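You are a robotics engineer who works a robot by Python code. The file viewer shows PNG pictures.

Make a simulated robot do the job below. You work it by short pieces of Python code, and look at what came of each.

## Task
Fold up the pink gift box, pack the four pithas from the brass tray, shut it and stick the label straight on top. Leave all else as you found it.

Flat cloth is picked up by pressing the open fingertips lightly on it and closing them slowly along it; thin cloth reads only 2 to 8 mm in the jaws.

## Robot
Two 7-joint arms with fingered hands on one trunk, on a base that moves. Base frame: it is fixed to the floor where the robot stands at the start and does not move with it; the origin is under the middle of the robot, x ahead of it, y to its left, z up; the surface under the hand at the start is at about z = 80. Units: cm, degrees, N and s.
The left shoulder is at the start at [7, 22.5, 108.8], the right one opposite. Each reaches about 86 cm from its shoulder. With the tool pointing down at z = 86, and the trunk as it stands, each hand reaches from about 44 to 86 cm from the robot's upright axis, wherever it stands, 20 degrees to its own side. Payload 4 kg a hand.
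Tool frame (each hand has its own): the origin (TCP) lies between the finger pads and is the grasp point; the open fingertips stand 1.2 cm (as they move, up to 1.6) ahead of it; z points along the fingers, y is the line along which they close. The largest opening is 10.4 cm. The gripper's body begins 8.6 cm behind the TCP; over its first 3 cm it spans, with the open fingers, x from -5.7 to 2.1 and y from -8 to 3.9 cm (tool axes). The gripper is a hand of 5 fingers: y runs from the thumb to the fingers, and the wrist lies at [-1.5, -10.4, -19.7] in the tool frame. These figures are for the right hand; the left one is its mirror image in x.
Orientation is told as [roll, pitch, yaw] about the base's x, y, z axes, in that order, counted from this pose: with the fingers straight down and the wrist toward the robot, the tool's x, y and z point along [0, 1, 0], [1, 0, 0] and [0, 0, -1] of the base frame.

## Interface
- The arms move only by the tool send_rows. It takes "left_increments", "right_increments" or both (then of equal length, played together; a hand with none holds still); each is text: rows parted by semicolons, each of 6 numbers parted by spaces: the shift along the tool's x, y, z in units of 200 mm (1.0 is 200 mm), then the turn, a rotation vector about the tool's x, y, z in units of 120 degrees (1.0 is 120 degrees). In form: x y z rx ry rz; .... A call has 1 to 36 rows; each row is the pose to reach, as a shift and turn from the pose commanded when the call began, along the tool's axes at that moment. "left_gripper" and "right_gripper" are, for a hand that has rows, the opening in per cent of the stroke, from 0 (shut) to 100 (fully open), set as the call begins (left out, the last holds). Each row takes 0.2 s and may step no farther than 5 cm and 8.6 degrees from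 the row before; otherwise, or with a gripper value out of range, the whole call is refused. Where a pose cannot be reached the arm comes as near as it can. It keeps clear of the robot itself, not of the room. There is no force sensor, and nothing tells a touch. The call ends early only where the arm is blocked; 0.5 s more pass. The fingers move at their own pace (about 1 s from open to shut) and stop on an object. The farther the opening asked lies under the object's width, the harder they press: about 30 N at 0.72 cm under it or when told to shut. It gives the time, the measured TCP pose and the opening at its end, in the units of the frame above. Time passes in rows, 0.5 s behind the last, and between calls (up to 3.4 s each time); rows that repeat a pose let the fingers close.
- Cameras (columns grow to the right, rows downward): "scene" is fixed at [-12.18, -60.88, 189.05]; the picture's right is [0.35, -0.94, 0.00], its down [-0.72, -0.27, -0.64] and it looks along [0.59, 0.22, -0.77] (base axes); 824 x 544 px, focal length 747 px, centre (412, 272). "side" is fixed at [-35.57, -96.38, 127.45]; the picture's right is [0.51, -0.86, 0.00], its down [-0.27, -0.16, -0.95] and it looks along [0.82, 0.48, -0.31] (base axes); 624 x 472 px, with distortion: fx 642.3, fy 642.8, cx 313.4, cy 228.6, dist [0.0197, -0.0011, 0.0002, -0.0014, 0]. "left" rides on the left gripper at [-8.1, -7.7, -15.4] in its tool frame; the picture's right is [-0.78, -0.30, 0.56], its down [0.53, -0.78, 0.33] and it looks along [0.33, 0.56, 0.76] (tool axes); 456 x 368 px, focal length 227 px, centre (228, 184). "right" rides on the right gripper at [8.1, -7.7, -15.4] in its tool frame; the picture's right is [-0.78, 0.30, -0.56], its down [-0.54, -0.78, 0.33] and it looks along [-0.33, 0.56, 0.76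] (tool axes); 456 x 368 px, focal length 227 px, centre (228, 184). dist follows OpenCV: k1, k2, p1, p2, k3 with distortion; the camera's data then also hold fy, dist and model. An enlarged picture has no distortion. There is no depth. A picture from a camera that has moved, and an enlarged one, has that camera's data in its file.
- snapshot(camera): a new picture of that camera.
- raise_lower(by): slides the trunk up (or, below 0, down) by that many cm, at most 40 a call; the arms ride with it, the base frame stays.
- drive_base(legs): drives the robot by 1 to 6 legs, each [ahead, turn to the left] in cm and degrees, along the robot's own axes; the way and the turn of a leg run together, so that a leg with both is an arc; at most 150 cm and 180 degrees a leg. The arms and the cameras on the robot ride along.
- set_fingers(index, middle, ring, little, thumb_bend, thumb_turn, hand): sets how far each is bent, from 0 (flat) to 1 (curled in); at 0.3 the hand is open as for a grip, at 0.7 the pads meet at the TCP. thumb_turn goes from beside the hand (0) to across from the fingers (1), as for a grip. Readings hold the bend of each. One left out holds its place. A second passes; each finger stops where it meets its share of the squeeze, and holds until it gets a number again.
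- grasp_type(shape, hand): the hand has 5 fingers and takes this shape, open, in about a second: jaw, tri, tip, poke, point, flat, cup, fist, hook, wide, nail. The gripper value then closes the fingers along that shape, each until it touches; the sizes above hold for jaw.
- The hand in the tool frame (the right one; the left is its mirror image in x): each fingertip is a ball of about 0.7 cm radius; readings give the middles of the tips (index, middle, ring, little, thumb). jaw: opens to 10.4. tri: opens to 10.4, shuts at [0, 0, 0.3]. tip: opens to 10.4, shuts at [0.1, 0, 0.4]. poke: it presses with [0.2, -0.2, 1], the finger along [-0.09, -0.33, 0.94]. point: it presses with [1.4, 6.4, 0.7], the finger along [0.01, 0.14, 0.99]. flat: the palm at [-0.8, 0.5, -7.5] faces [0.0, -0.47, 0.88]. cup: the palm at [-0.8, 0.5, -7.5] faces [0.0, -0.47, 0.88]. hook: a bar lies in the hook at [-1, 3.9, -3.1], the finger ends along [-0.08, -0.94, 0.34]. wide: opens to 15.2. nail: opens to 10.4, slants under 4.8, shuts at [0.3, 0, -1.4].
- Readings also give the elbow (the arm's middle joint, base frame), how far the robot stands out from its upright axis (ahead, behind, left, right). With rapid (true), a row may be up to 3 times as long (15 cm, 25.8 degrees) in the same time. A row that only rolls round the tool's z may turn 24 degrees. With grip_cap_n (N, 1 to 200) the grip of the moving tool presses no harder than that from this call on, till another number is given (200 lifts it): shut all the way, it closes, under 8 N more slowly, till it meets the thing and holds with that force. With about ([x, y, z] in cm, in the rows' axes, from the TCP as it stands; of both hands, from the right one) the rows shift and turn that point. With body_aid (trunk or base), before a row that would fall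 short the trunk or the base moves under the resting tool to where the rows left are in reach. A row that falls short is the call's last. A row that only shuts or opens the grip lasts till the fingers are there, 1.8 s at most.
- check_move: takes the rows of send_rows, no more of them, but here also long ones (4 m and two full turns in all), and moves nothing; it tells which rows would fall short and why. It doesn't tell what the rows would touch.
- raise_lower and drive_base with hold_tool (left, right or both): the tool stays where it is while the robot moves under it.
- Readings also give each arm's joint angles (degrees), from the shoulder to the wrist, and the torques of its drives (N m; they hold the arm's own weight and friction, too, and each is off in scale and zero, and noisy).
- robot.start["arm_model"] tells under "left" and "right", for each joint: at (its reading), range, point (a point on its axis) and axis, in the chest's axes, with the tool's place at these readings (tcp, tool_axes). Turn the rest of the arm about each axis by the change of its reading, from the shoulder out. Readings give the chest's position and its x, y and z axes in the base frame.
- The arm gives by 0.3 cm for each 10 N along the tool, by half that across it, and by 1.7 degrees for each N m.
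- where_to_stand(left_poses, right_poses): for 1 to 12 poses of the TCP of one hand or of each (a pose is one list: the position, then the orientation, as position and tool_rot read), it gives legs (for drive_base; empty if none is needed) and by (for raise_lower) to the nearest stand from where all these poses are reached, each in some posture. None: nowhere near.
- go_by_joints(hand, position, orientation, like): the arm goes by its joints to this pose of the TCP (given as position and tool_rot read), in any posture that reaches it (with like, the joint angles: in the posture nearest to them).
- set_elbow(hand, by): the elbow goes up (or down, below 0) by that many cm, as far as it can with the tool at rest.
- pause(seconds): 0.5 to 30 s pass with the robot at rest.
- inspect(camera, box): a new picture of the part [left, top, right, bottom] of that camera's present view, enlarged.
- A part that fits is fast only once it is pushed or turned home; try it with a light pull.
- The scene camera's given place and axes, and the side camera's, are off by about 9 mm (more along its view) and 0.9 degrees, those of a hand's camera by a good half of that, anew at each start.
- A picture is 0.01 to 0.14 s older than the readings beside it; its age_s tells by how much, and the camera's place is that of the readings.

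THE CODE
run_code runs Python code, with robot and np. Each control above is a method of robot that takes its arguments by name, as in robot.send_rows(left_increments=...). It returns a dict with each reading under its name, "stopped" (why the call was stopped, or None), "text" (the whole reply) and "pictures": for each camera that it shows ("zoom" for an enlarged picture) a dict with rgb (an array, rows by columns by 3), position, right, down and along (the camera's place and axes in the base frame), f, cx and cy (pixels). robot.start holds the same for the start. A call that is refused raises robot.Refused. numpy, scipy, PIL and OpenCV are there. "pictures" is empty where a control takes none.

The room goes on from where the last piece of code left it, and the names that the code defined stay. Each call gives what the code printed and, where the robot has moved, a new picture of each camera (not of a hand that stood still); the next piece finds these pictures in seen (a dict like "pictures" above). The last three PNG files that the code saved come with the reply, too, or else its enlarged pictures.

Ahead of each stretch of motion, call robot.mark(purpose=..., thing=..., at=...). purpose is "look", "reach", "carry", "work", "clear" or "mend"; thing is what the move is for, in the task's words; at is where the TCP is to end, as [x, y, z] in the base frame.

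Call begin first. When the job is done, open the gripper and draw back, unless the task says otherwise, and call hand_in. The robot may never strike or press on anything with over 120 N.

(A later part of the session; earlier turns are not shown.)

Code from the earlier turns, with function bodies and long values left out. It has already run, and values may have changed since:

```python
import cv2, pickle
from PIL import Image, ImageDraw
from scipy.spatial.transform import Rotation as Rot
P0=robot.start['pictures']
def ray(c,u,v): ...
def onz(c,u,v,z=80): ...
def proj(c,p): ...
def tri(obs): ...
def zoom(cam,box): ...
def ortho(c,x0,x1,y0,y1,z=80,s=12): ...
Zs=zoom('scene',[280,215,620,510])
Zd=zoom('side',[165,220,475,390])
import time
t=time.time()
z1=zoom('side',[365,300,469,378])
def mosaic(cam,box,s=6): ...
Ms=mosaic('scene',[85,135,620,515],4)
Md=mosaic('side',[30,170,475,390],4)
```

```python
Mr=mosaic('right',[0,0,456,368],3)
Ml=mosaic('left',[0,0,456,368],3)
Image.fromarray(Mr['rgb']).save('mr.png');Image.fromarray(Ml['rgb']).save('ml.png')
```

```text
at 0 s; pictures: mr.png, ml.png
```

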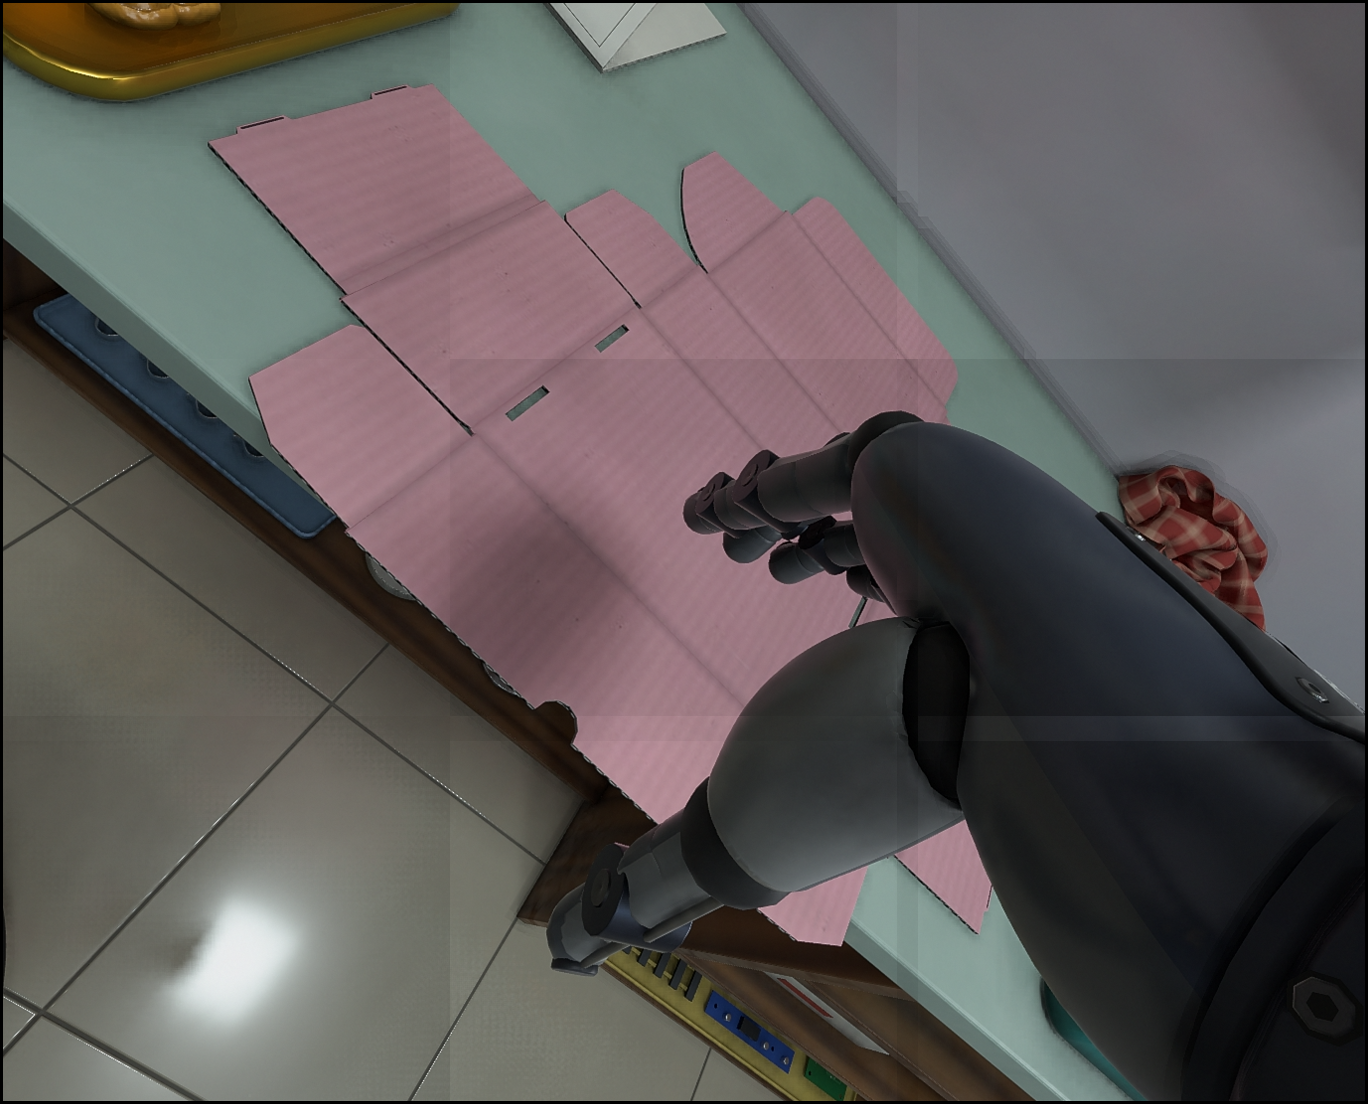

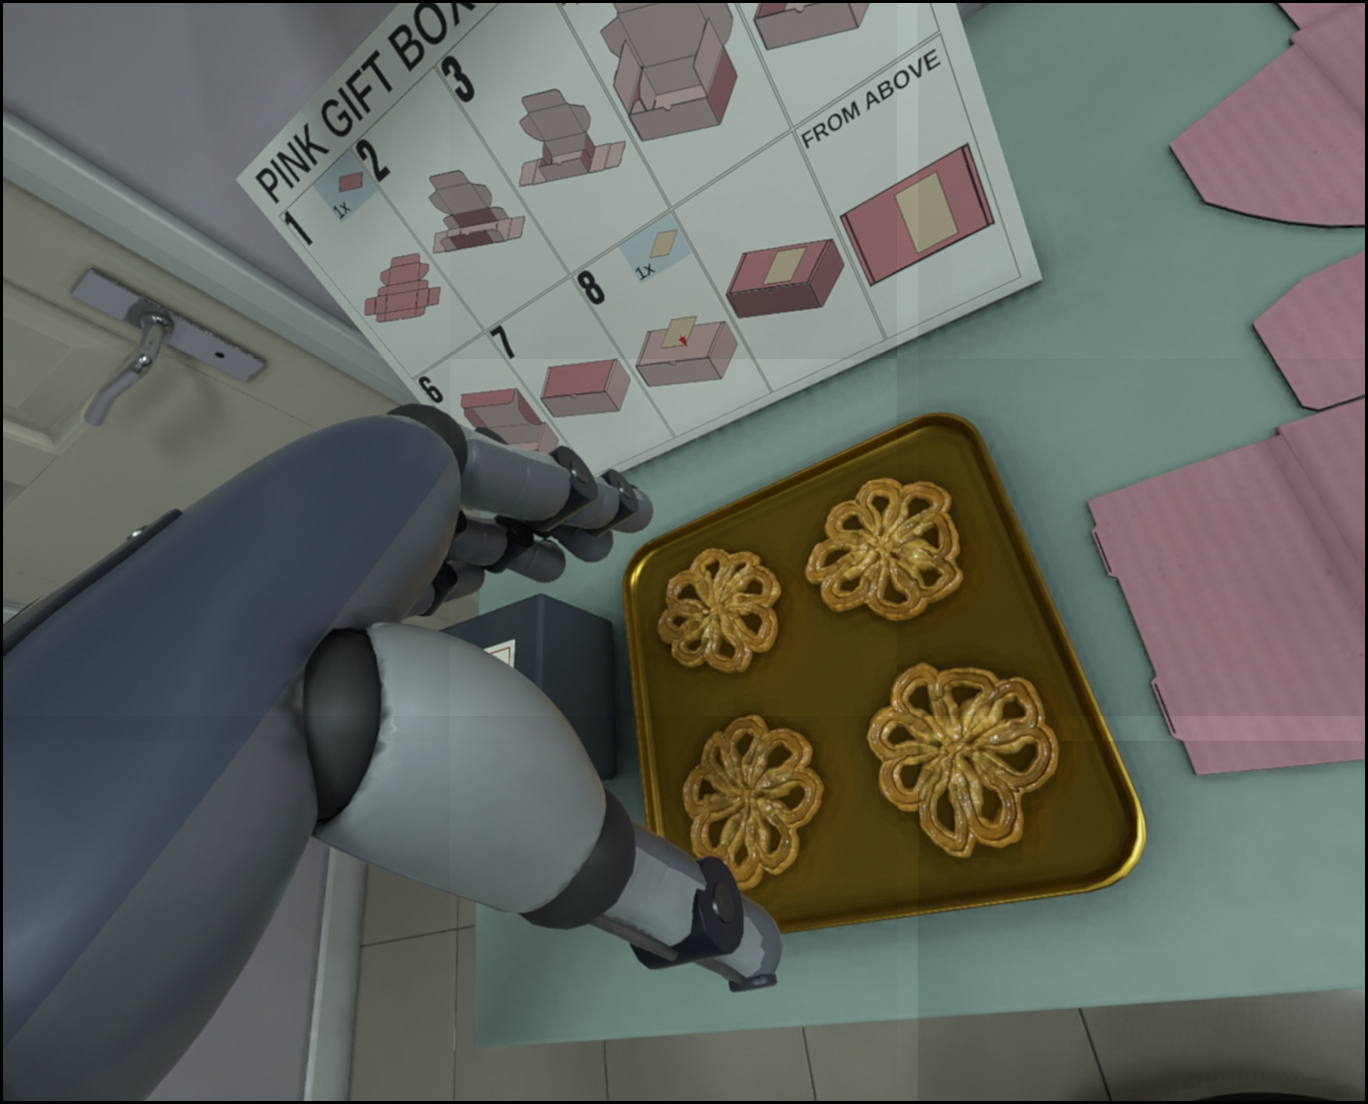

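```python
from scipy.optimize import least_squares
R0=np.array([[0,1,0],[1,0,0],[0,0,-1.]]).T
def rpy2R(r): return Rot.from_euler('xyz',r,degrees=True).as_matrix()@R0
def R2rpy(R): return Rot.from_matrix(R@R0.T).as_euler('xyz',degrees=True)
def tips(st,h):
    return np.array(st[h+'_position'])+np.array(st[h+'_fingertips'])@rpy2R(st[h+'_tool_rot']).T
def corr(c,x):
    B=np.array([c['right'],c['down'],c['along']]).T
    U,_,Vt=np.linalg.svd(B);B=U@Vt
    B2=B@Rot.from_rotvec(np.radians(x[3:6])).as_matrix()
    d=dict(c);d.update(position=np.array(c['position'])+B@x[:3],right=B2[:,0],down=B2[:,1],along=B2[:,2]);return d
CN=['scene','side','right','left']
MM={'scene':Ms,'side':Md,'right':Mr,'left':Ml}
pk={ 'LIf':dict(scene=(830,759),side=(599,398),right=(208,143),left=(1196,773)),
'LIb':dict(scene=(1019,574),right=(432,85),left=(1088,502)),
'LOf':dict(scene=(955,858),side=(680,445),right=(340,298)),
'LOb':dict(scene=(1161,646),right=(546,201),left=(1277,428)),
'LWt':dict(scene=(1429,427),right=(717,152),left=(1170,146)),
'LWl':dict(scene=(1371,486),right=(684,168),left=(1204,201)),
'RIb':dict(scene=(2061,1210),side=(1682,673)),
'RIf':dict(scene=(1901,1463),side=(1469,797),right=(977,932)),
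'RWt':dict(scene=(2056,772),side=(1732,458)),
'RWl':dict(scene=(2006,845),side=(1674,486)),
'RBe':dict(scene=(1936,984),side=(1585,549)),
'RFe':dict(scene=(1610,1453),side=(1159,772),right=(842,945)),
'LFe':dict(scene=(890,963),side=(595,487),right=(248,378)),
'BL':dict(scene=(1302,728),side=(1023,403),right=(640,307)),
'BR':dict(scene=(1735,991),side=(1382,543)),
'FR':dict(scene=(1543,1250),side=(1139,660)),
'FL':dict(side=(781,492),right=(472,435)),
'LBe':dict(scene=(1255,581),right=(612,191),left=(1253,325)),
'c_card':dict(scene=(1234,411),side=(1032,272),right=(603,70),left=(1041,280)),
'c_card2':dict(scene=(1455,195),side=(1263,199),right=(725,34)),
't_corner':dict(scene=(12,464),side=(29,260),left=(474,1046)),
'f_label':dict(scene=(305,307),side=(286,125)),
}
tr=tips(robot.start,'right');tl=tips(robot.start,'left')
known=[(Md,'side',tr[4],(635,410)),(Md,'side',tr[0],(815,312)),(Md,'side',tr[1],(852,320)),(Md,'side',tr[2],(885,320)),
(Ms,'scene',tl[4],(519,378)),(Mr,'right',tr[0],(705,512)),(Mr,'right',tr[1],(748,537)),(Mr,'right',tr[2],(793,560)),(Mr,'right',tr[4],(577,940)),
(Ml,'left',tl[0],(630,510)),(Ml,'left',tl[1],(590,540)),(Ml,'left',tl[2],(543,560)),(Ml,'left',tl[4],(752,955))]
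names=list(pk)
def solve(known,zprior=(80,1.0),verbose=True):
    x0=np.concatenate([np.zeros(24),[80]]+[tri([(MM[c],*uv) for c,uv in pk[n].items()])[0] for n in names])
    def res(x):
        X={c:x[6*i:6*i+6] for i,c in enumerate(CN)};C={c:corr(MM[c],X[c]) for c in CN};r=[]
        for c in CN:
            s=1 if c in('scene','side') else .55
            r+=list(X[c]/(s*np.array([.55,.55,.9,.55,.55,.55])))
        r.append((x[24]-zprior[0])/zprior[1])
        for i,n in enumerate(names):
            p=x[25+3*i:28+3*i]
            for c,uv in pk[n].items(): r+=list((proj(C[c],p)-uv)/1.5)
            if n[1]!='_': r.append((p[2]-x[24]-0.3)/0.04)
            elif n[0]=='t': r.append((p[2]-x[24])/0.1)
        for M,c,p,uv in known:
            cc=corr(M,X[c]);d=(p-cc['position'])@cc['along']
            r+=list((proj(cc,p)-uv)*d/cc['f']/0.15)
        return np.array(r)
    s=least_squares(res,x0,loss='soft_l1');x=s.x
    cov=np.linalg.inv(s.jac.T@s.jac)
    X={c:x[6*i:6*i+6] for i,c in enumerate(CN)}
    if verbose:
        for c in CN: print(c,X[c].round(2))
        print('zt',x[24].round(2),np.sqrt(cov[24,24]).round(2),'cost',s.cost, 'sd BL',np.sqrt(np.diag(cov))[25+3*13:28+3*13].round(2))
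        for M,c,p,uv in known:
            cc=corr(M,X[c]);d=(p-cc['position'])@cc['along'];print(c,((proj(cc,p)-uv)*d/cc['f']).round(2),end='; ')
    return X,x[24],{n:x[25+3*i:28+3*i] for i,n in enumerate(names)}
CX,ZT,PT=solve(known)
print()
for n in names: print(n,PT[n].round(2),[ (proj(corr(MM[c],CX[c]),PT[n])-uv).round(0).tolist() for c,uv in pk[n].items()])
```

```text
scene [-0.06  0.08 -0.29 -0.49  0.05 -0.7 ]
side [-0.15  0.56 -0.97 -0.11 -0.05  0.8 ]
right [ 0.17 -0.01  0.94 -0.17  0.34  0.38]
left [ 0.26 -0.24  1.33 -0.27  0.21 -0.05]
zt 79.79 0.12 cost 24.245705122368406 sd BL [0.17 0.12 0.13]
side [0.02 0.01]; side [ 0.04 -0.04]; side [-0.08  0.04]; side [-0.05 -0.07]; scene [-0.05 -0.04]; right [0.06 0.1 ]; right [-0.13  0.22]; right [-0.08  0.23]; right [ 0.2  -0.16]; left [ 0.08 -0.01]; left [ 0.08 -0.03]; left [-0.07  0.03]; left [-0.11 -0.32]; 
LIf [ 51.22 -14.44  80.08] [[-1.0, -0.0], [-0.0, -1.0], [1.0, 0.0], [0.0, 0.0]]
LIb [ 63.82 -17.89  80.09] [[-0.0, 0.0], [-0.0, 1.0], [-0.0, -0.0]]
LOf [ 48.47 -21.89  80.09] [[-0.0, 1.0], [1.0, 0.0], [0.0, -1.0]]
LOb [ 62.4  -25.72  80.09] [[1.0, -0.0], [-2.0, -0.0], [0.0, -0.0]]
LWt [ 79.46 -32.58  80.09] [[-0.0, -0.0], [-1.0, 0.0], [0.0, -1.0]]
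LWl [ 74.95 -31.27  80.09] [[0.0, -1.0], [0.0, 0.0], [0.0, 1.0]]
RIb [ 49.57 -70.1   80.07] [[0.0, 1.0], [0.0, -1.0]]
RIf [ 37.14 -66.64  80.08] [[-1.0, -2.0], [0.0, 1.0], [2.0, 1.0]]
RWt [ 70.49 -65.35  80.08] [[-0.0, 1.0], [0.0, -1.0]]
RWl [ 65.92 -64.15  80.09] [[0.0, -0.0], [-0.0, 1.0]]
RBe [ 57.96 -62.98  80.09] [[1.0, -0.0], [-1.0, 0.0]]
RFe [ 33.42 -56.34  80.1 ] [[-0.0, 0.0], [1.0, -0.0], [-1.0, -0.0]]
LFe [ 42.75 -21.61  80.09] [[0.0, 0.0], [-1.0, 1.0], [1.0, -1.0]]
BL [ 60.47 -33.29  80.09] [[-1.0, -1.0], [1.0, 0.0], [0.0, 1.0]]
BR [ 54.51 -55.19  80.08] [[0.0, 0.0], [-0.0, -0.0]]
FR [ 40.4  -51.39  80.08] [[1.0, 0.0], [-1.0, -0.0]]
FL [ 46.29 -29.49  80.1 ] [[0.0, 1.0], [-0.0, -0.0]]
LBe [ 67.43 -28.29  80.08] [[0.0, 1.0], [-0.0, -1.0], [-0.0, -0.0]]
c_card [ 76.79 -23.45  80.23] [[0.0, 0.0], [0.0, -0.0], [-0.0, -0.0], [-0.0, 0.0]]
c_card2 [ 95.1  -28.38  80.01] [[-0.0, 0.0], [0.0, 1.0], [1.0, -1.0]]
t_corner [52.49 29.97 79.72] [[0.0, -0.0], [-0.0, -1.0], [0.0, 0.0]]
f_label [60.99 16.88 87.37] [[-0.0, 0.0], [0.0, -0.0]]
at 0 s; pictures: none, as the robot has not moved
```

```python
def C(name,c): return corr(c,CX[name])
cs,cd,cr,cl=C('scene',Ms),C('side',Md),C('right',Mr),C('left',Ml)
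ctr=(PT['BL']+PT['BR']+PT['FL']+PT['FR'])/4
dv=(PT['LIb']-PT['RIb'])+(PT['LIf']-PT['RIf']); ang0=np.degrees(np.arctan2(-dv[0],dv[1])); print(ctr,ang0)
def Rz(a): return Rot.from_euler('z',a,degrees=True).as_matrix()
def toB(p,c=ctr,a=ang0): return Rz(a).T@(np.array(p)-[c[0],c[1],ZT])
for n in names: print(n,toB(PT[n]).round(2))
pts={'slotRB1':(1697,1018),'slotRB2':(1704,1023),'slotRB3':(1667,1073),'slotRB4':(1659,1068),'slotRF1':(1599,1149),'slotRF3':(1567,1208),
'tabRB1':(2046,1236),'tabRB2':(2050,1243),'tabRB3':(2020,1289),'tabRF1':(1958,1387),'tabRF3':(1927,1437),
'ROb':(1896,1094),'ROf':(1714,1360),'RIb0':(1905,1108),'RIf0':(1733,1364),'ear RF a':(1678,1355),'ear RF b':(1669,1339),'earRF c':(1543,1446),'earRF d':(1441,1385),'FWtopR':(1438,1391),
'earRB a':(1903,932),'earRB b':(1880,1063),'BWtopR':(1821,873),'lidBR':(1808,861),'lidTR':(1959,658),'lidTL':(1575,451),'lidBL':(1413,630),'tuckR0':(1950,652),'tuckR1':(1998,590),'tuckTop':(1850,470),'wingR0':(1956,670),'wingRc':(1900,876),'notchL':(1180,1212),'notchR':(1226,1243),'notchT':(1215,1207)}
for n,uv in pts.items(): print(n,toB(onz(cs,*uv,ZT+.3)).round(2))
for n,uv in {'edge1':(12,464),'edge2':(760,922),'edge3':(1635,1425),'edge4':(1790,1518),'wall1':(1365,68),'wall2':(2139,405)}.items(): print(n,onz(cs,*uv,ZT).round(2),toB(onz(cs,*uv,ZT)).round(2))
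s0,d0=C('scene',P0['scene']),C('side',P0['side'])
print('shelf L',tri([(s0,285,4),(d0,220,47)]))
for z in (118,120,122,124):print(z,onz(s0,793,198,z).round(1),onz(s0,285,4,z).round(1))
print('teal',tri([(s0,689,350),(d0,545,284)]),tri([(s0,603,523),(d0,439,361)]))
print('card top R',tri([(s0,444,90),(d0,333,113)]),'card top L',tri([(s0,271,11),(d0,221,97)]))
for n,a,b in [('p1',(716,612),(540,318)),('p2',(522,505),(412,272)),('p3',(864,453),(712,262)),('p4',(685,358),(578,222))]:
    print(n,tri([(cs,*a),(cd,*b)]))
```

```text
[ 50.4199849  -42.34089747  80.08691412] -15.175272481437272
LIf [-6.53 27.13  0.29]
LIb [ 6.53 27.1   0.31]
LOf [-7.24 19.23  0.3 ]
LOb [ 7.21 19.18  0.3 ]
LWt [25.47 17.03  0.3 ]
LWl [20.77 17.1   0.3 ]
RIb [  6.45 -27.01   0.29]
RIf [ -6.45 -26.93   0.29]
RWt [ 25.4  -16.96   0.29]
RWl [ 20.67 -17.     0.31]
RBe [ 12.68 -17.95   0.3 ]
RFe [-12.75 -17.96   0.31]
LFe [-12.83  18.     0.3 ]
BL [ 7.34 11.36  0.3 ]
BR [  7.31 -11.33   0.29]
FR [ -7.3  -11.36   0.29]
FL [-7.35 11.32  0.31]
LBe [12.74 18.01  0.3 ]
c_card [20.51 25.13  0.44]
c_card2 [39.47 25.17  0.22]
t_corner [-1.693e+01  7.034e+01 -7.000e-02]
f_label [-5.3  59.92  7.59]
slotRB1 [  5.25 -10.71   0.3 ]
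slotRB2 [  5.22 -11.07   0.3 ]
slotRB3 [  2.31 -11.08   0.3 ]
slotRB4 [  2.31 -10.69   0.3 ]
slotRF1 [ -2.28 -10.72   0.3 ]
slotRF3 [ -5.23 -11.11   0.3 ]
tabRB1 [  5.09 -27.04   0.3 ]
tabRB2 [  4.92 -27.31   0.3 ]
tabRB3 [  2.46 -27.28   0.3 ]
tabRF1 [ -2.56 -27.27   0.3 ]
tabRF3 [ -5.03 -27.28   0.3 ]
ROb [  7.09 -19.14   0.3 ]
ROf [ -7.21 -19.17   0.3 ]
RIb0 [  6.75 -19.75   0.3 ]
RIf0 [ -6.91 -19.84   0.3 ]
ear RF a [ -7.86 -17.95   0.3 ]
ear RF b [ -7.51 -17.32   0.3 ]
earRF c [-14.   -15.77   0.3 ]
earRF d [-14.31 -11.29   0.3 ]
FWtopR [-14.58 -11.34   0.3 ]
earRB a [ 14.07 -15.56   0.3 ]
earRB b [  7.96 -17.9    0.3 ]
BWtopR [ 14.57 -11.25   0.3 ]
lidBR [ 14.77 -10.49   0.3 ]
lidTR [ 28.45 -10.44   0.3 ]
lidTL [28.42 10.49  0.3 ]
lidBL [14.84 10.5   0.3 ]
tuckR0 [28.51 -9.94  0.3 ]
tuckR1 [33.05 -9.99  0.3 ]
tuckTop [35.33 -0.78  0.3 ]
wingR0 [ 27.76 -10.66   0.3 ]
wingRc [ 16.48 -14.07   0.3 ]
notchL [-14.57   1.17   0.3 ]
notchR [-14.54  -1.11   0.3 ]
notchT [-13.57   0.19   0.3 ]
edge1 [52.44 29.92 79.79] [-16.97  70.27   0.  ]
edge2 [ 42.71 -15.43  79.79] [-14.49  23.96   0.  ]
edge3 [ 34.97 -56.88  79.79] [-11.11 -18.08   0.  ]
edge4 [ 33.62 -63.35  79.79] [-10.71 -24.67   0.  ]
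wall1 [102.76 -20.55  79.79] [44.82 34.73  0.  ]
wall2 [ 93.91 -64.48  79.79] [47.77 -9.98  0.  ]
shelf L (array([ 85.38588832,  -0.84673635, 120.37531526]), [0.09, 0.09])
118 [ 72.2 -83.5 118. ] [ 88.8   1.2 118. ]
120 [ 69.8 -82.9 120. ] [ 86.   -0.6 120. ]
122 [ 67.4 -82.3 122. ] [ 83.2  -2.3 122. ]
124 [ 65.1 -81.6 124. ] [ 80.3  -4.1 124. ]
teal (array([ 68.54978669, -80.01283125,  83.95972526]), [0.24, 0.24]) (array([ 34.22630706, -73.18784073,  84.66365614]), [0.34, 0.34])
card top R (array([ 91.17679366, -27.36424301, 106.23729741]), [0.23, 0.23]) card top L (array([101.6649801 ,  12.58557446, 106.60334908]), [0.13, 0.13])
p1 (array([55.86203352, -6.48093929, 81.34286677]), [0.01, 0.01])
p2 (array([58.20206226,  5.02130462, 81.26532241]), [0.01, 0.01])
p3 (array([67.09122856, -8.53696308, 81.29392518]), [0.15, 0.15])
p4 (array([68.98418402,  2.43636901, 81.46482702]), [0.18, 0.18])
at 0 s; pictures: none, as the robot has not moved
```

```python
st=robot.start
Rr=rpy2R(st['right_tool_rot']);pr=np.array(st['right_position'])
def tool_on_x(c,uv,x,R=Rr,p=pr):
    o,d=ray(c,*uv);o=R.T@(o-p);d=R.T@d
    return o+d*(x-o[0])/d[0]
for n,uv,x in [('th base',(655,155),0),('th mcp',(648,258),0),('th ip',(640,352),0),('th tip',(635,410),0),('ix base',(762,172),1.),('ix pip',(787,230),.8),('ix dip',(810,283),.65),('ix tip',(815,312),.6),('mid pip',(850,235),-1.1),('mid dip',(853,288),-1.1),('lit kn',(862,160),-4.6),('lit pip',(897,225),-4.5),('lit dip',(908,262),-4.4)]:
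    print(n,tool_on_x(cd,uv,x).round(2))
for n,a,b in [('th mcp',(648,258),(735,845)),('th ip',(640,352),(632,905)),('ix pip',(787,230),(765,485)),('ix dip',(810,283),(720,502))]:
    p,e=tri([(cd,*a),(cr,*b)]);print(n,(Rr.T@(p-pr)).round(2),e)
z=zoom('side',[170,170,274,290])
z=zoom('right',[170,265,246,335])
z=zoom('left',[195,275,271,340])
```

```text
th base [ 0.   -3.77 -8.88]
th mcp [ 0.   -4.56 -5.2 ]
th ip [ 0.   -5.37 -1.84]
th tip [ 0.   -5.88  0.25]
ix base [ 1.    3.46 -6.15]
ix pip [ 0.8   4.54 -3.5 ]
ix dip [ 0.65  5.62 -0.97]
ix tip [0.6  5.78 0.31]
mid pip [-1.1   6.1  -3.13]
mid dip [-1.1   6.12 -0.89]
lit kn [-4.6   2.42 -7.69]
lit pip [-4.5   4.59 -4.5 ]
lit dip [-4.4   5.35 -2.76]
th mcp [ 0.37 -4.23 -5.  ] [0.07, 0.07]
th ip [ 0.13 -5.29 -1.76] [0.05, 0.05]
ix pip [ 0.96  4.71 -3.39] [0.04, 0.04]
ix dip [ 0.75  5.65 -0.86] [0.1, 0.1]
at 0 s; pictures: 067_zoom.png, 068_zoom.png, 069_zoom.png
```

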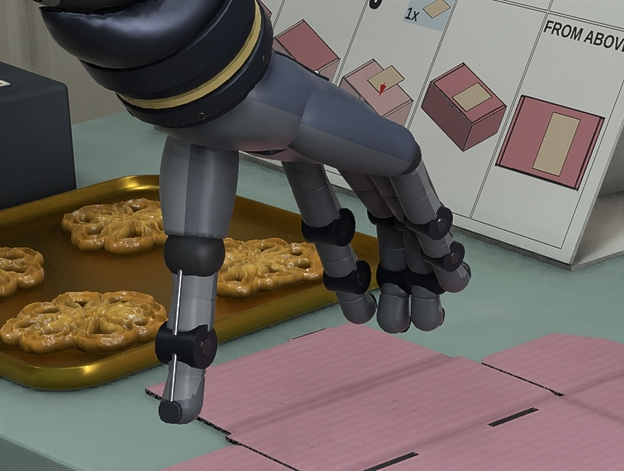

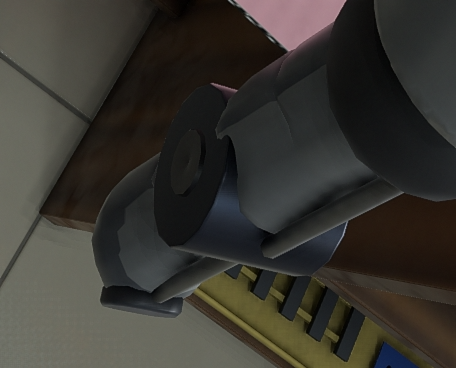

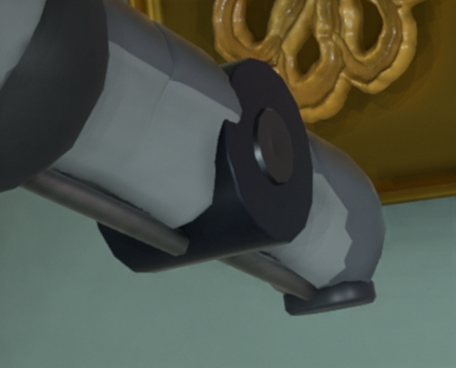

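```python
AM=robot.start['arm_model']
def fk(h,q):
    m=AM[h];R=np.eye(3);t=np.zeros(3);pts=[]
    for i in range(7):
        ax=np.array(m['axis'][i]);ax/=np.linalg.norm(ax);p=np.array(m['point'][i])
        pts.append(R@p+t)
        Ri=Rot.from_rotvec(ax*np.radians(q[i]-m['at'][i])).as_matrix()
        t=t+R@(p-Ri@p);R=R@Ri
    return R@np.array(m['tcp'])+t,R@np.array(m['tool_axes']).T,pts
def ik(h,p,R,q0,w=0.002):
    rg=np.array(AM[h]['range'])
    def f(q):
        a,B,_=fk(h,q);return np.concatenate([a-p,20*Rot.from_matrix(B@R.T).as_rotvec(),w*(q-q0)])
    s=least_squares(f,np.clip(q0,rg[:,0]+2.1,rg[:,1]-2.1),bounds=(rg[:,0]+2,rg[:,1]-2))
    return s.x,np.linalg.norm(s.fun[:6]),fk(h,s.x)[2]
def Ry(a): return Rot.from_euler('y',a,degrees=True).as_matrix()
def Rx(a): return Rot.from_euler('x',a,degrees=True).as_matrix()
def ori(yaw=0,pitch=0,roll=0):
    # pitch>0: fingers swing ahead (wrist sinks); roll about the level ahead axis, + = fingers swing left
    return Rz(yaw)@Ry(-pitch)@Rx(roll)@R0
FT=np.array([-1.1,10.6,-1.9])
test=[('left','front0',[-11,1,2],ori(0,50),None),('left','pinch',[-7.3,1,5],ori(0,0),None),('left','over',[-4,1,4.5],ori(0,-15),None),
('right','press',[3,-6,1],ori(90),FT),('right','wing',[20,-14,1],ori(65),FT),('right','lid90',[10,-9,13],ori(95),FT),('right','flap',[-3,-27,1],ori(90),FT),('right','pinchside',[-1,-11,3],ori(90),None),
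('left','flap',[-3,27,1],ori(-90),FT*[-1,1,1]),('left','pinchside',[-1,11,3],ori(-90),None),
('left','pitha far',toB([69,2.4,80.7]),ori(0),None),('left','pitha far',toB([69,2.4,80.7]),ori(-60),None),('left','label',[-4,63,7.6],ori(0,70),None),('left','tuck',[5,0,24],ori(0,30),None)]
for D,b0,hd,lift in [(52,0,0,5),(50,0,0,10),(55,0,0,0)]:
    print('stand',D,b0,hd,lift)
    for h,n,p,R,off in test:
        p=np.array(p,float)-(R@off if off is not None else 0)
        pc=Rz(hd).T@(p-[-D,b0,108.67+lift-ZT]);Rc=Rz(hd).T@R
        q,e,pts=ik(h,pc,Rc,np.array([30,60,-40,90,30,-40,40.]))
        print('  ',h,n,q.round(0),round(e,2),'elbow',pts[3].round(0),'wrist',pts[5].round(0))
```

```text
stand 52 0 0 5
   left front0 [  7.  21. -73. 119. -71. -77.  78.] 0.0 elbow [ 11.  32. -31.] wrist [ 19.   3. -27.]
   left pinch [  41.   15.  -60.  121.   11. -109.   64.] 0.0 elbow [ 29.  29. -24.] wrist [34.  3. -9.]
   left over [  51.   15.  -58.  106.   33. -107.   64.] 0.0 elbow [ 33.  29. -20.] wrist [43.  3. -8.]
   right press [ 44.  35. -42.  82.  84. -82. -62.] 0.0 elbow [ 28. -40. -19.] wrist [ 55. -27. -15.]
   right wing [ 55.  26. -35.  51.  74. -75. -61.] 0.0 elbow [ 33. -36. -16.] wrist [ 63. -33. -15.]
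   right lid90 [  64.   25.  -35.   58.   82. -100.  -72.] 0.0 elbow [ 35. -35. -12.] wrist [ 64. -30.  -3.]
   right flap [ 30.  54. -23.  80.  95. -91. -84.] 0.0 elbow [ 18. -49. -16.] wrist [ 49. -48. -15.]
   right pinchside [ 47.  34. -46.  93.  83. -80. -48.] 0.0 elbow [ 28. -40. -18.] wrist [ 53. -21. -11.]
   left flap [ 30.  54. -23.  80.  95. -91. -84.] 0.0 elbow [ 18.  49. -16.] wrist [ 49.  48. -15.]
   left pinchside [ 47.  34. -46.  93.  83. -80. -48.] 0.0 elbow [ 28.  40. -18.] wrist [ 52.  21. -11.]
   left pitha far [ 35.  65. -37.  83.  64. -51.  10.] 0.0 elbow [ 17.  52. -11.] wrist [ 48.  50. -13.]
   left pitha far [ 49.  47. -20.  46.  82. -87. -79.] 0.0 elbow [ 26.  46. -14.] wrist [ 54.  58. -13.]
   left label [-25.  56.  16.  70.  27.  46.  36.] 0.0 elbow [  1.  50. -17.] wrist [ 26.  65. -29.]
   left tuck [  59.   10.  -55.  115.   -1. -102.   55.] 0.0 elbow [ 36.  27. -16.] wrist [38.  2.  2.]
stand 50 0 0 10
   left front0 [  7.  22. -78. 112. -76. -79.  88.] 0.0 elbow [ 11.  33. -31.] wrist [ 17.   3. -32.]
   left pinch [  32.   16.  -62.  121.    3. -104.   63.] 0.0 elbow [ 25.  30. -27.] wrist [ 32.   3. -14.]
   left over [  43.   15.  -60.  107.   27. -103.   64.] 0.0 elbow [ 30.  30. -23.] wrist [ 41.   3. -13.]
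   right press [ 39.  35. -43.  82.  82. -76. -65.] 0.0 elbow [ 25. -41. -21.] wrist [ 53. -27. -20.]
   right wing [ 49.  27. -35.  53.  75. -71. -62.] 0.0 elbow [ 31. -36. -19.] wrist [ 61. -33. -20.]
   right lid90 [ 57.  28. -37.  64.  83. -95. -72.] 0.0 elbow [ 33. -37. -15.] wrist [ 62. -30.  -8.]
   right flap [ 23.  54. -23.  79.  94. -85. -88.] 0.0 elbow [ 16. -49. -18.] wrist [ 47. -48. -20.]
   right pinchside [ 41.  36. -49.  94.  81. -75. -50.] 0.0 elbow [ 26. -41. -20.] wrist [ 51. -21. -16.]
   left flap [ 23.  54. -23.  79.  94. -85. -88.] 0.0 elbow [ 16.  49. -18.] wrist [ 47.  48. -20.]
   left pinchside [ 42.  36. -49.  94.  81. -75. -50.] 0.0 elbow [ 26.  41. -20.] wrist [ 50.  21. -16.]
   left pitha far [ 29.  66. -40.  83.  63. -43.  12.] 0.0 elbow [ 15.  52. -12.] wrist [ 46.  50. -18.]
   left pitha far [ 41.  47. -19.  47.  84. -83. -82.] 0.0 elbow [ 24.  46. -16.] wrist [ 52.  58. -18.]
   left label [-22.  55.   5.  62.  32.  55.  31.] 0.0 elbow [  2.  50. -18.] wrist [ 24.  65. -34.]
   left tuck [  50.   11.  -57.  119.   -9. -100.   55.] 0.0 elbow [ 33.  27. -20.] wrist [36.  2. -3.]
stand 55 0 0 0
   left front0 [ 10.  18. -67. 124. -64. -76.  68.] 0.0 elbow [ 13.  31. -31.] wrist [ 22.   3. -22.]
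   left pinch [  50.   14.  -58.  118.   20. -112.   65.] 0.0 elbow [ 33.  29. -20.] wrist [37.  3. -4.]
   left over [  59.   13.  -56.  101.   39. -109.   62.] 0.0 elbow [ 35.  28. -16.] wrist [46.  3. -3.]
   right press [ 51.  31. -40.  77.  84. -88. -61.] 0.0 elbow [ 30. -39. -17.] wrist [ 58. -27. -10.]
   right wing [ 63.  22. -33.  41.  71. -80. -63.] 0.0 elbow [ 35. -34. -12.] wrist [ 66. -33. -10.]
   right lid90 [  74.   19.  -33.   45.   78. -104.  -76.] 0.0 elbow [ 38. -32.  -7.] wrist [ 67. -30.   2.]
   right flap [ 39.  52. -24.  75.  94. -97. -81.] 0.0 elbow [ 22. -48. -15.] wrist [ 52. -48. -10.]
   right pinchside [ 53.  31. -43.  88.  84. -87. -48.] 0.0 elbow [ 31. -38. -16.] wrist [ 56. -21.  -6.]
   left flap [ 39.  52. -25.  76.  94. -97. -81.] 0.0 elbow [ 22.  48. -15.] wrist [ 52.  48. -10.]
   left pinchside [ 54.  31. -43.  88.  84. -87. -48.] 0.0 elbow [ 31.  38. -16.] wrist [55. 21. -6.]
   left pitha far [ 43.  61. -35.  78.  63. -60.   7.] 0.0 elbow [ 20.  51. -11.] wrist [51. 50. -8.]
   left pitha far [ 61.  43. -22.  37.  77. -91. -80.] 0.01 elbow [ 29.  45. -10.] wrist [57. 58. -8.]
   left label [-23.  58.  20.  75.  24.  38.  39.] 0.0 elbow [  2.  51. -16.] wrist [ 29.  65. -24.]
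   left tuck [  68.   10.  -53.  109.    7. -101.   55.] 0.0 elbow [ 38.  27. -11.] wrist [41.  2.  7.]
at 0 s; pictures: none, as the robot has not moved
```

```python
from scipy.spatial.transform import Slerp
from scipy.interpolate import PchipInterpolator
ST=robot.start
CMD={}
def sync(hs=('left','right')):
    for h in hs: CMD[h]=(np.array(ST[h+'_position'],float),rpy2R(ST[h+'_tool_rot']))
sync()
def rowtxt(h,poses):
    p0,Q0=CMD[h]
    return '; '.join(' '.join('%.5f'%v for v in np.concatenate([Q0.T@(p-p0)/20,np.degrees(Rot.from_matrix(Q0.T@R).as_rotvec())/120])) for p,R in poses)
for D,pit in [(53,50),(53,40),(53,65)]:
    r=robot.check_move(left_increments=rowtxt('left',[(np.array([D-11,3,108.67-36.9]),ori(0,pit))]))
    print(D,pit,r['text'])
print(r.keys())
print(robot.where_to_stand(left_poses=[[*map(float,np.array([ctr[0],ctr[1],ZT])+Rz(ang0)@[-11,1,2]),*map(float,R2rpy(Rz(ang0)@ori(0,50)))]],right_poses=[[*map(float,np.array([ctr[0],ctr[1],ZT])+Rz(ang0)@([20,-14,1]-ori(65)@FT)),*map(float,R2rpy(Rz(ang0)@ori(65)))]])['text'])
```

```text
53 50 every row is in reach
left fingertips at the last pose, as now bent (base frame): [[45.8, 2.5, 76.0], [46.0, 4.2, 76.0], [45.7, 5.9, 76.4], [44.1, 7.4, 77.4], [38.2, 3.1, 67.1]]
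53 40 every row is in reach
left fingertips at the last pose, as now bent (base frame): [[46.5, 2.5, 75.3], [46.6, 4.2, 75.3], [46.5, 5.9, 75.6], [45.0, 7.4, 76.9], [37.5, 3.1, 67.8]]
53 65 every row is in reach
left fingertips at the last pose, as now bent (base frame): [[44.6, 2.5, 76.9], [44.7, 4.2, 77.0], [44.4, 5.9, 77.2], [42.6, 7.4, 77.8], [39.6, 3.1, 66.4]]
dict_keys(['stopped', 'text', 'every row is in reach', 'left fingertips at the last pose, as now bent (base frame)', 'pictures'])
legs: [[0.0, -71.6], [23.72, 0.0], [0.0, 71.6]]
by: 0.0
at 0 s; pictures: scene, side
```

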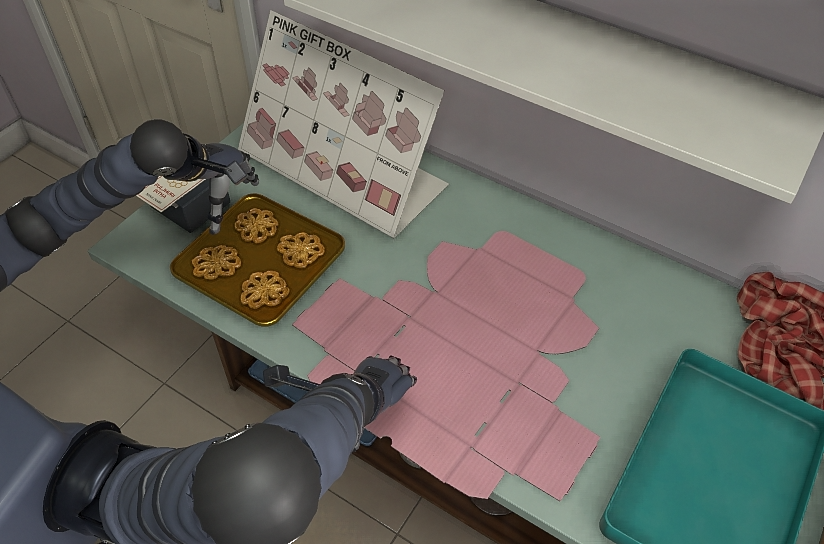

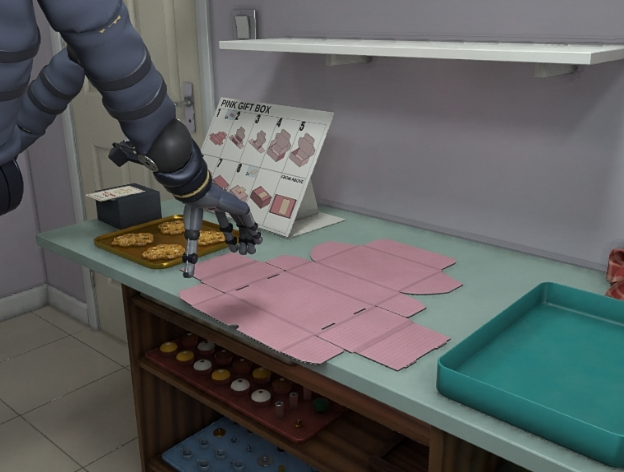

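```python
zc=zoom('scene',[340,160,430,230])
zl=zoom('side',[75,175,165,215])
Image.fromarray(cv2.resize(zc['rgb'],None,fx=1.5,fy=1.5,interpolation=cv2.INTER_CUBIC)).save('a.png')
Image.fromarray(cv2.resize(zl['rgb'],None,fx=2,fy=2,interpolation=cv2.INTER_CUBIC)).save('b.png')
```

```text
at 0 s; pictures: a.png, b.png
```

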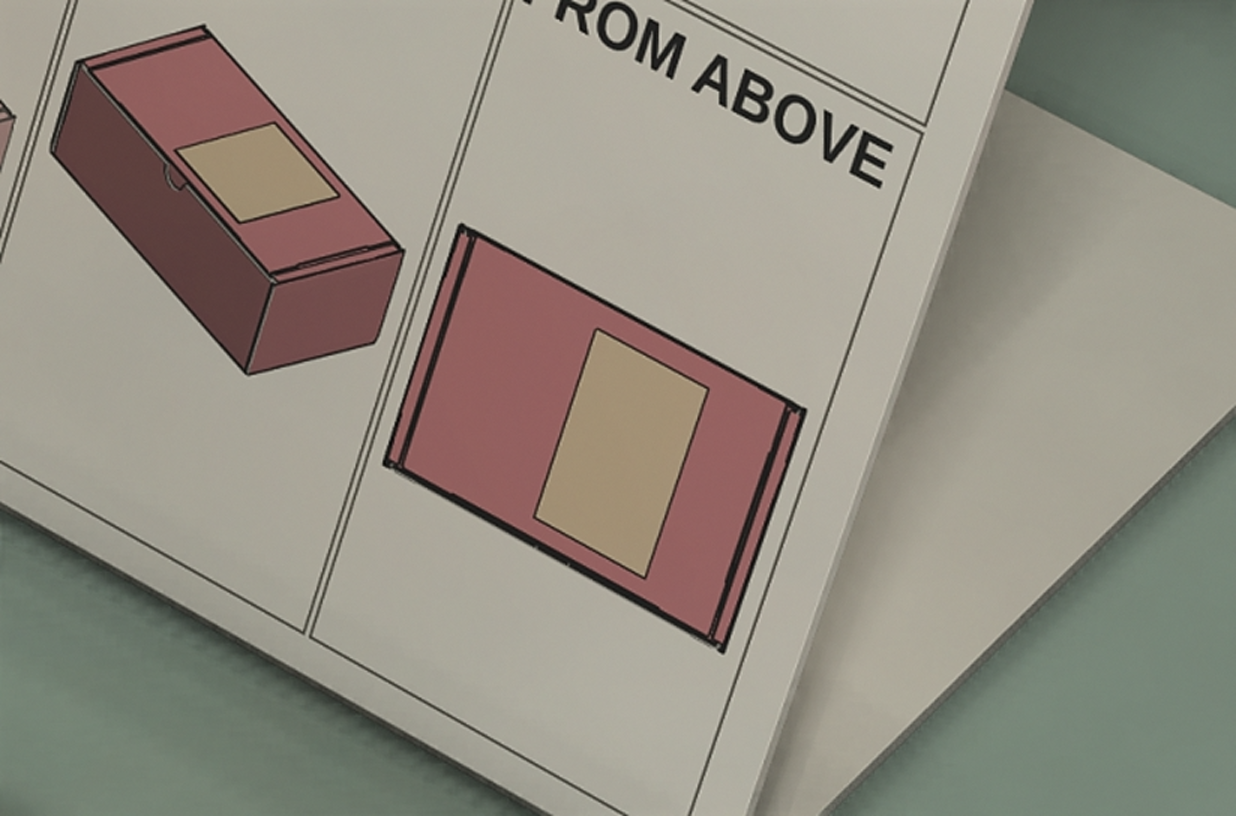

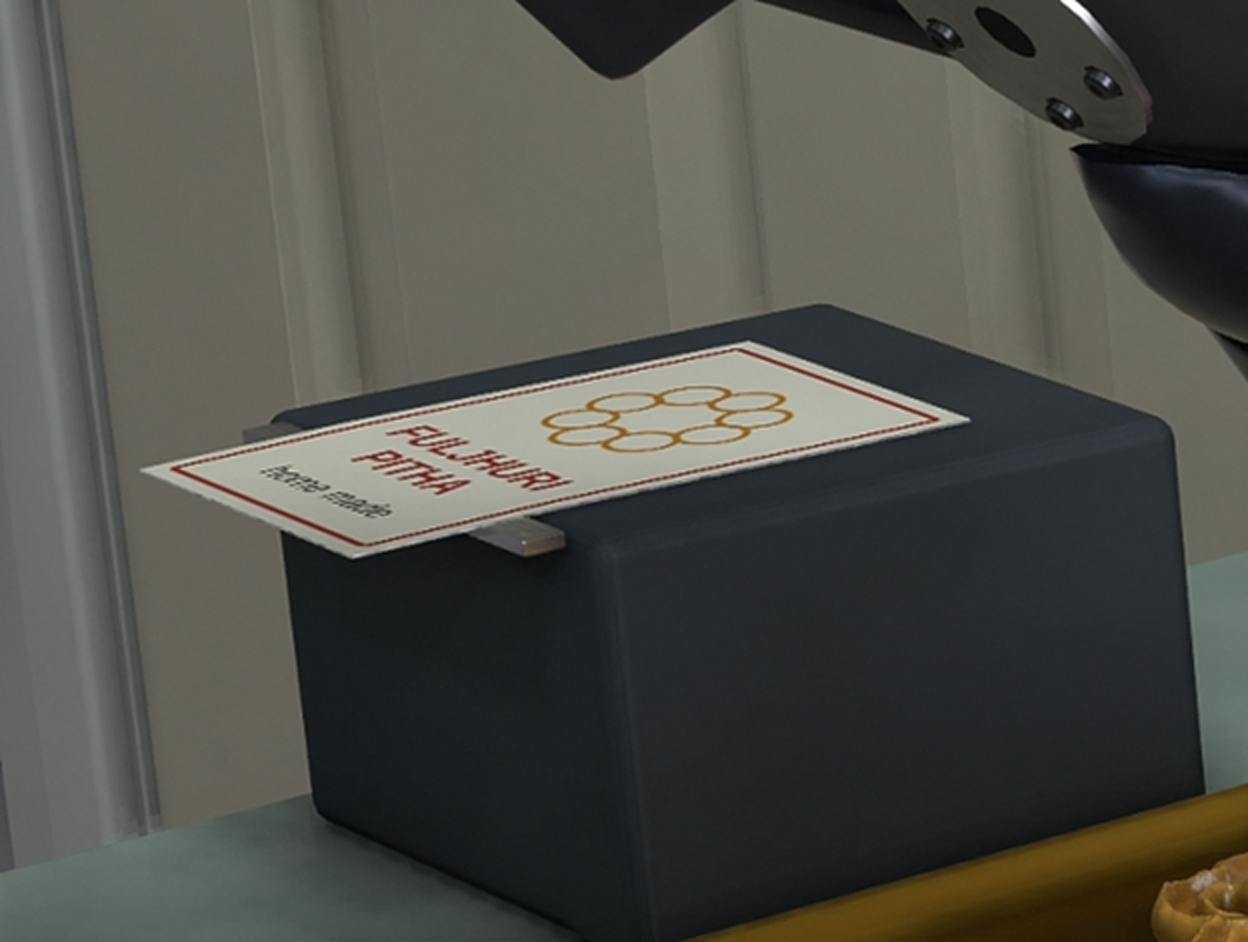

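```python
Hm=cv2.getPerspectiveTransform(np.float32([[460,225],[806,410],[724,652],[384,464]]),np.float32([[7.55,11.75],[7.55,-11.75],[-7.55,-11.75],[-7.55,11.75]]))
q=cv2.perspectiveTransform(np.float32([[[596,328],[709,388],[646,578],[534,516]]]),Hm)[0];print(q.round(2),q.mean(0))
c=C('side',zl)
LAB=[onz(c,u/2,v/2,87.37) for u,v in [(139,470),(353,557),(971,419),(749,341)]]
print(np.round(LAB,2),[np.linalg.norm(LAB[i]-LAB[i-1]).round(2) for i in range(4)])
print('bar',onz(c,523/2,540/2,87.3).round(2))
BC=np.array([ctr[0],ctr[1],ZT]);BA=ang0
def W(p): return BC+Rz(BA)@np.array(p,float)
def Bf(p): return (np.array(p,float)-BC)@Rz(BA)
def mark(purpose,thing,p): robot.mark(purpose=purpose,thing=thing,at=[round(float(v),1) for v in W(p)])
goal=W([-53,-2,0]);print(goal)
th=np.degrees(np.arctan2(goal[1],goal[0]));d=np.hypot(*goal[:2])
mark('reach','pink gift box',[-11,1,2])
ST=robot.drive_base(legs=[[0,round(th,1)],[round(d,1),0],[0,round(ang0-th,1)]]);print(ST['text'])
ST=robot.raise_lower(by=9);print(ST['text']);sync()
```

```text
[[ 5.95  1.81]
 [ 5.98 -5.83]
 [-5.9  -5.86]
 [-5.88  1.85]] [ 0.03595936 -2.0070477 ]
[[63.11 24.44 87.37]
 [60.98 16.94 87.37]
 [72.19 14.11 87.37]
 [74.33 21.57 87.37]] [np.float64(11.58), np.float64(7.8), np.float64(11.56), np.float64(7.76)]
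bar [63.2 15.4 87.3]
[ -1.25542709 -30.39720477  79.78539986]
time_s: 9.6
left_position: [51.52, -49.32, 102.28]
left_tool_rot: [-0.1, 0.0, -16.0]
left_opening: 10.34
left_shape: jaw
left_bend: [0.3, 0.3, 0.3, 0.3, 0.3, 0.97]
left_fingertips: [[-0.64, 5.77, 0.28], [1.08, 5.87, 0.39], [2.86, 6.01, -0.08], [4.25, 5.72, -1.93], [0.05, -5.87, 0.17]]
left_joint angles: [77.4, 0.1, -49.7, 90.5, 33.1, -115.2, 57.4]
left_joint torques: [16.13, -1.78, 4.57, 2.03, -0.61, 0.39, -0.05]
left_elbow: [42.55, -20.64, 102.76]
right_position: [22.3, -75.24, 92.26]
right_tool_rot: [0.0, 0.0, -15.9]
right_opening: 10.38
right_shape: jaw
right_bend: [0.3, 0.3, 0.3, 0.3, 0.3, 0.97]
right_fingertips: [[0.55, 5.78, 0.26], [-1.1, 5.82, 0.41], [-2.77, 5.81, 0.0], [-4.28, 5.71, -1.89], [-0.07, -5.92, 0.23]]
right_joint angles: [9.1, 145.8, -36.3, 143.5, 49.6, -9.3, 82.9]
right_joint torques: [3.83, 12.33, 2.56, -2.81, 0.03, 0.23, -0.17]
right_elbow: [-8.57, -71.87, 134.81]
trunk travel left (down, up): [-58.3, 35.7]
robot x, y, heading: [-1.35, -30.05, -15.8]
stands out: [63.7, 27.0, 30.8, 49.7]
chest position: [-1.14, -30.09, 108.81]
chest axes: [[0.9621, -0.2727, -0.0002], [0.2727, 0.9621, 0.0], [0.0002, -0.0001, 1.0]]
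time_s: 11.2
left_position: [51.57, -49.48, 111.06]
left_tool_rot: [0.0, 0.1, -16.0]
left_opening: 10.34
left_shape: jaw
left_bend: [0.3, 0.3, 0.3, 0.3, 0.3, 0.97]
left_fingertips: [[-0.64, 5.77, 0.28], [1.08, 5.87, 0.39], [2.86, 6.01, -0.08], [4.25, 5.72, -1.93], [0.05, -5.87, 0.17]]
left_joint angles: [77.2, 0.1, -49.7, 90.7, 33.0, -115.2, 57.4]
left_joint torques: [16.4, -1.85, 4.91, 1.65, -0.51, 0.3, -0.1]
left_elbow: [42.56, -20.78, 111.5]
right_position: [22.27, -75.28, 101.04]
right_tool_rot: [0.1, 0.1, -15.9]
right_opening: 10.38
right_shape: jaw
right_bend: [0.3, 0.3, 0.3, 0.3, 0.3, 0.97]
right_fingertips: [[0.55, 5.78, 0.26], [-1.1, 5.82, 0.41], [-2.77, 5.81, 0.0], [-4.28, 5.71, -1.89], [-0.07, -5.92, 0.23]]
right_joint angles: [9.0, 145.6, -36.3, 143.5, 49.1, -9.4, 83.3]
right_joint torques: [3.39, 13.55, 2.93, -2.64, 0.14, 0.25, -0.14]
right_elbow: [-8.62, -71.68, 144.33]
trunk travel left (down, up): [-67.3, 26.7]
robot x, y, heading: [-1.35, -30.05, -15.8]
stands out: [63.7, 27.0, 30.8, 49.9]
chest position: [-1.24, -30.18, 117.82]
chest axes: [[0.962, -0.2731, -0.0005], [0.2731, 0.962, 0.0007], [0.0002, -0.0008, 1.0]]
at 11 s; pictures: scene, right, left, side
```

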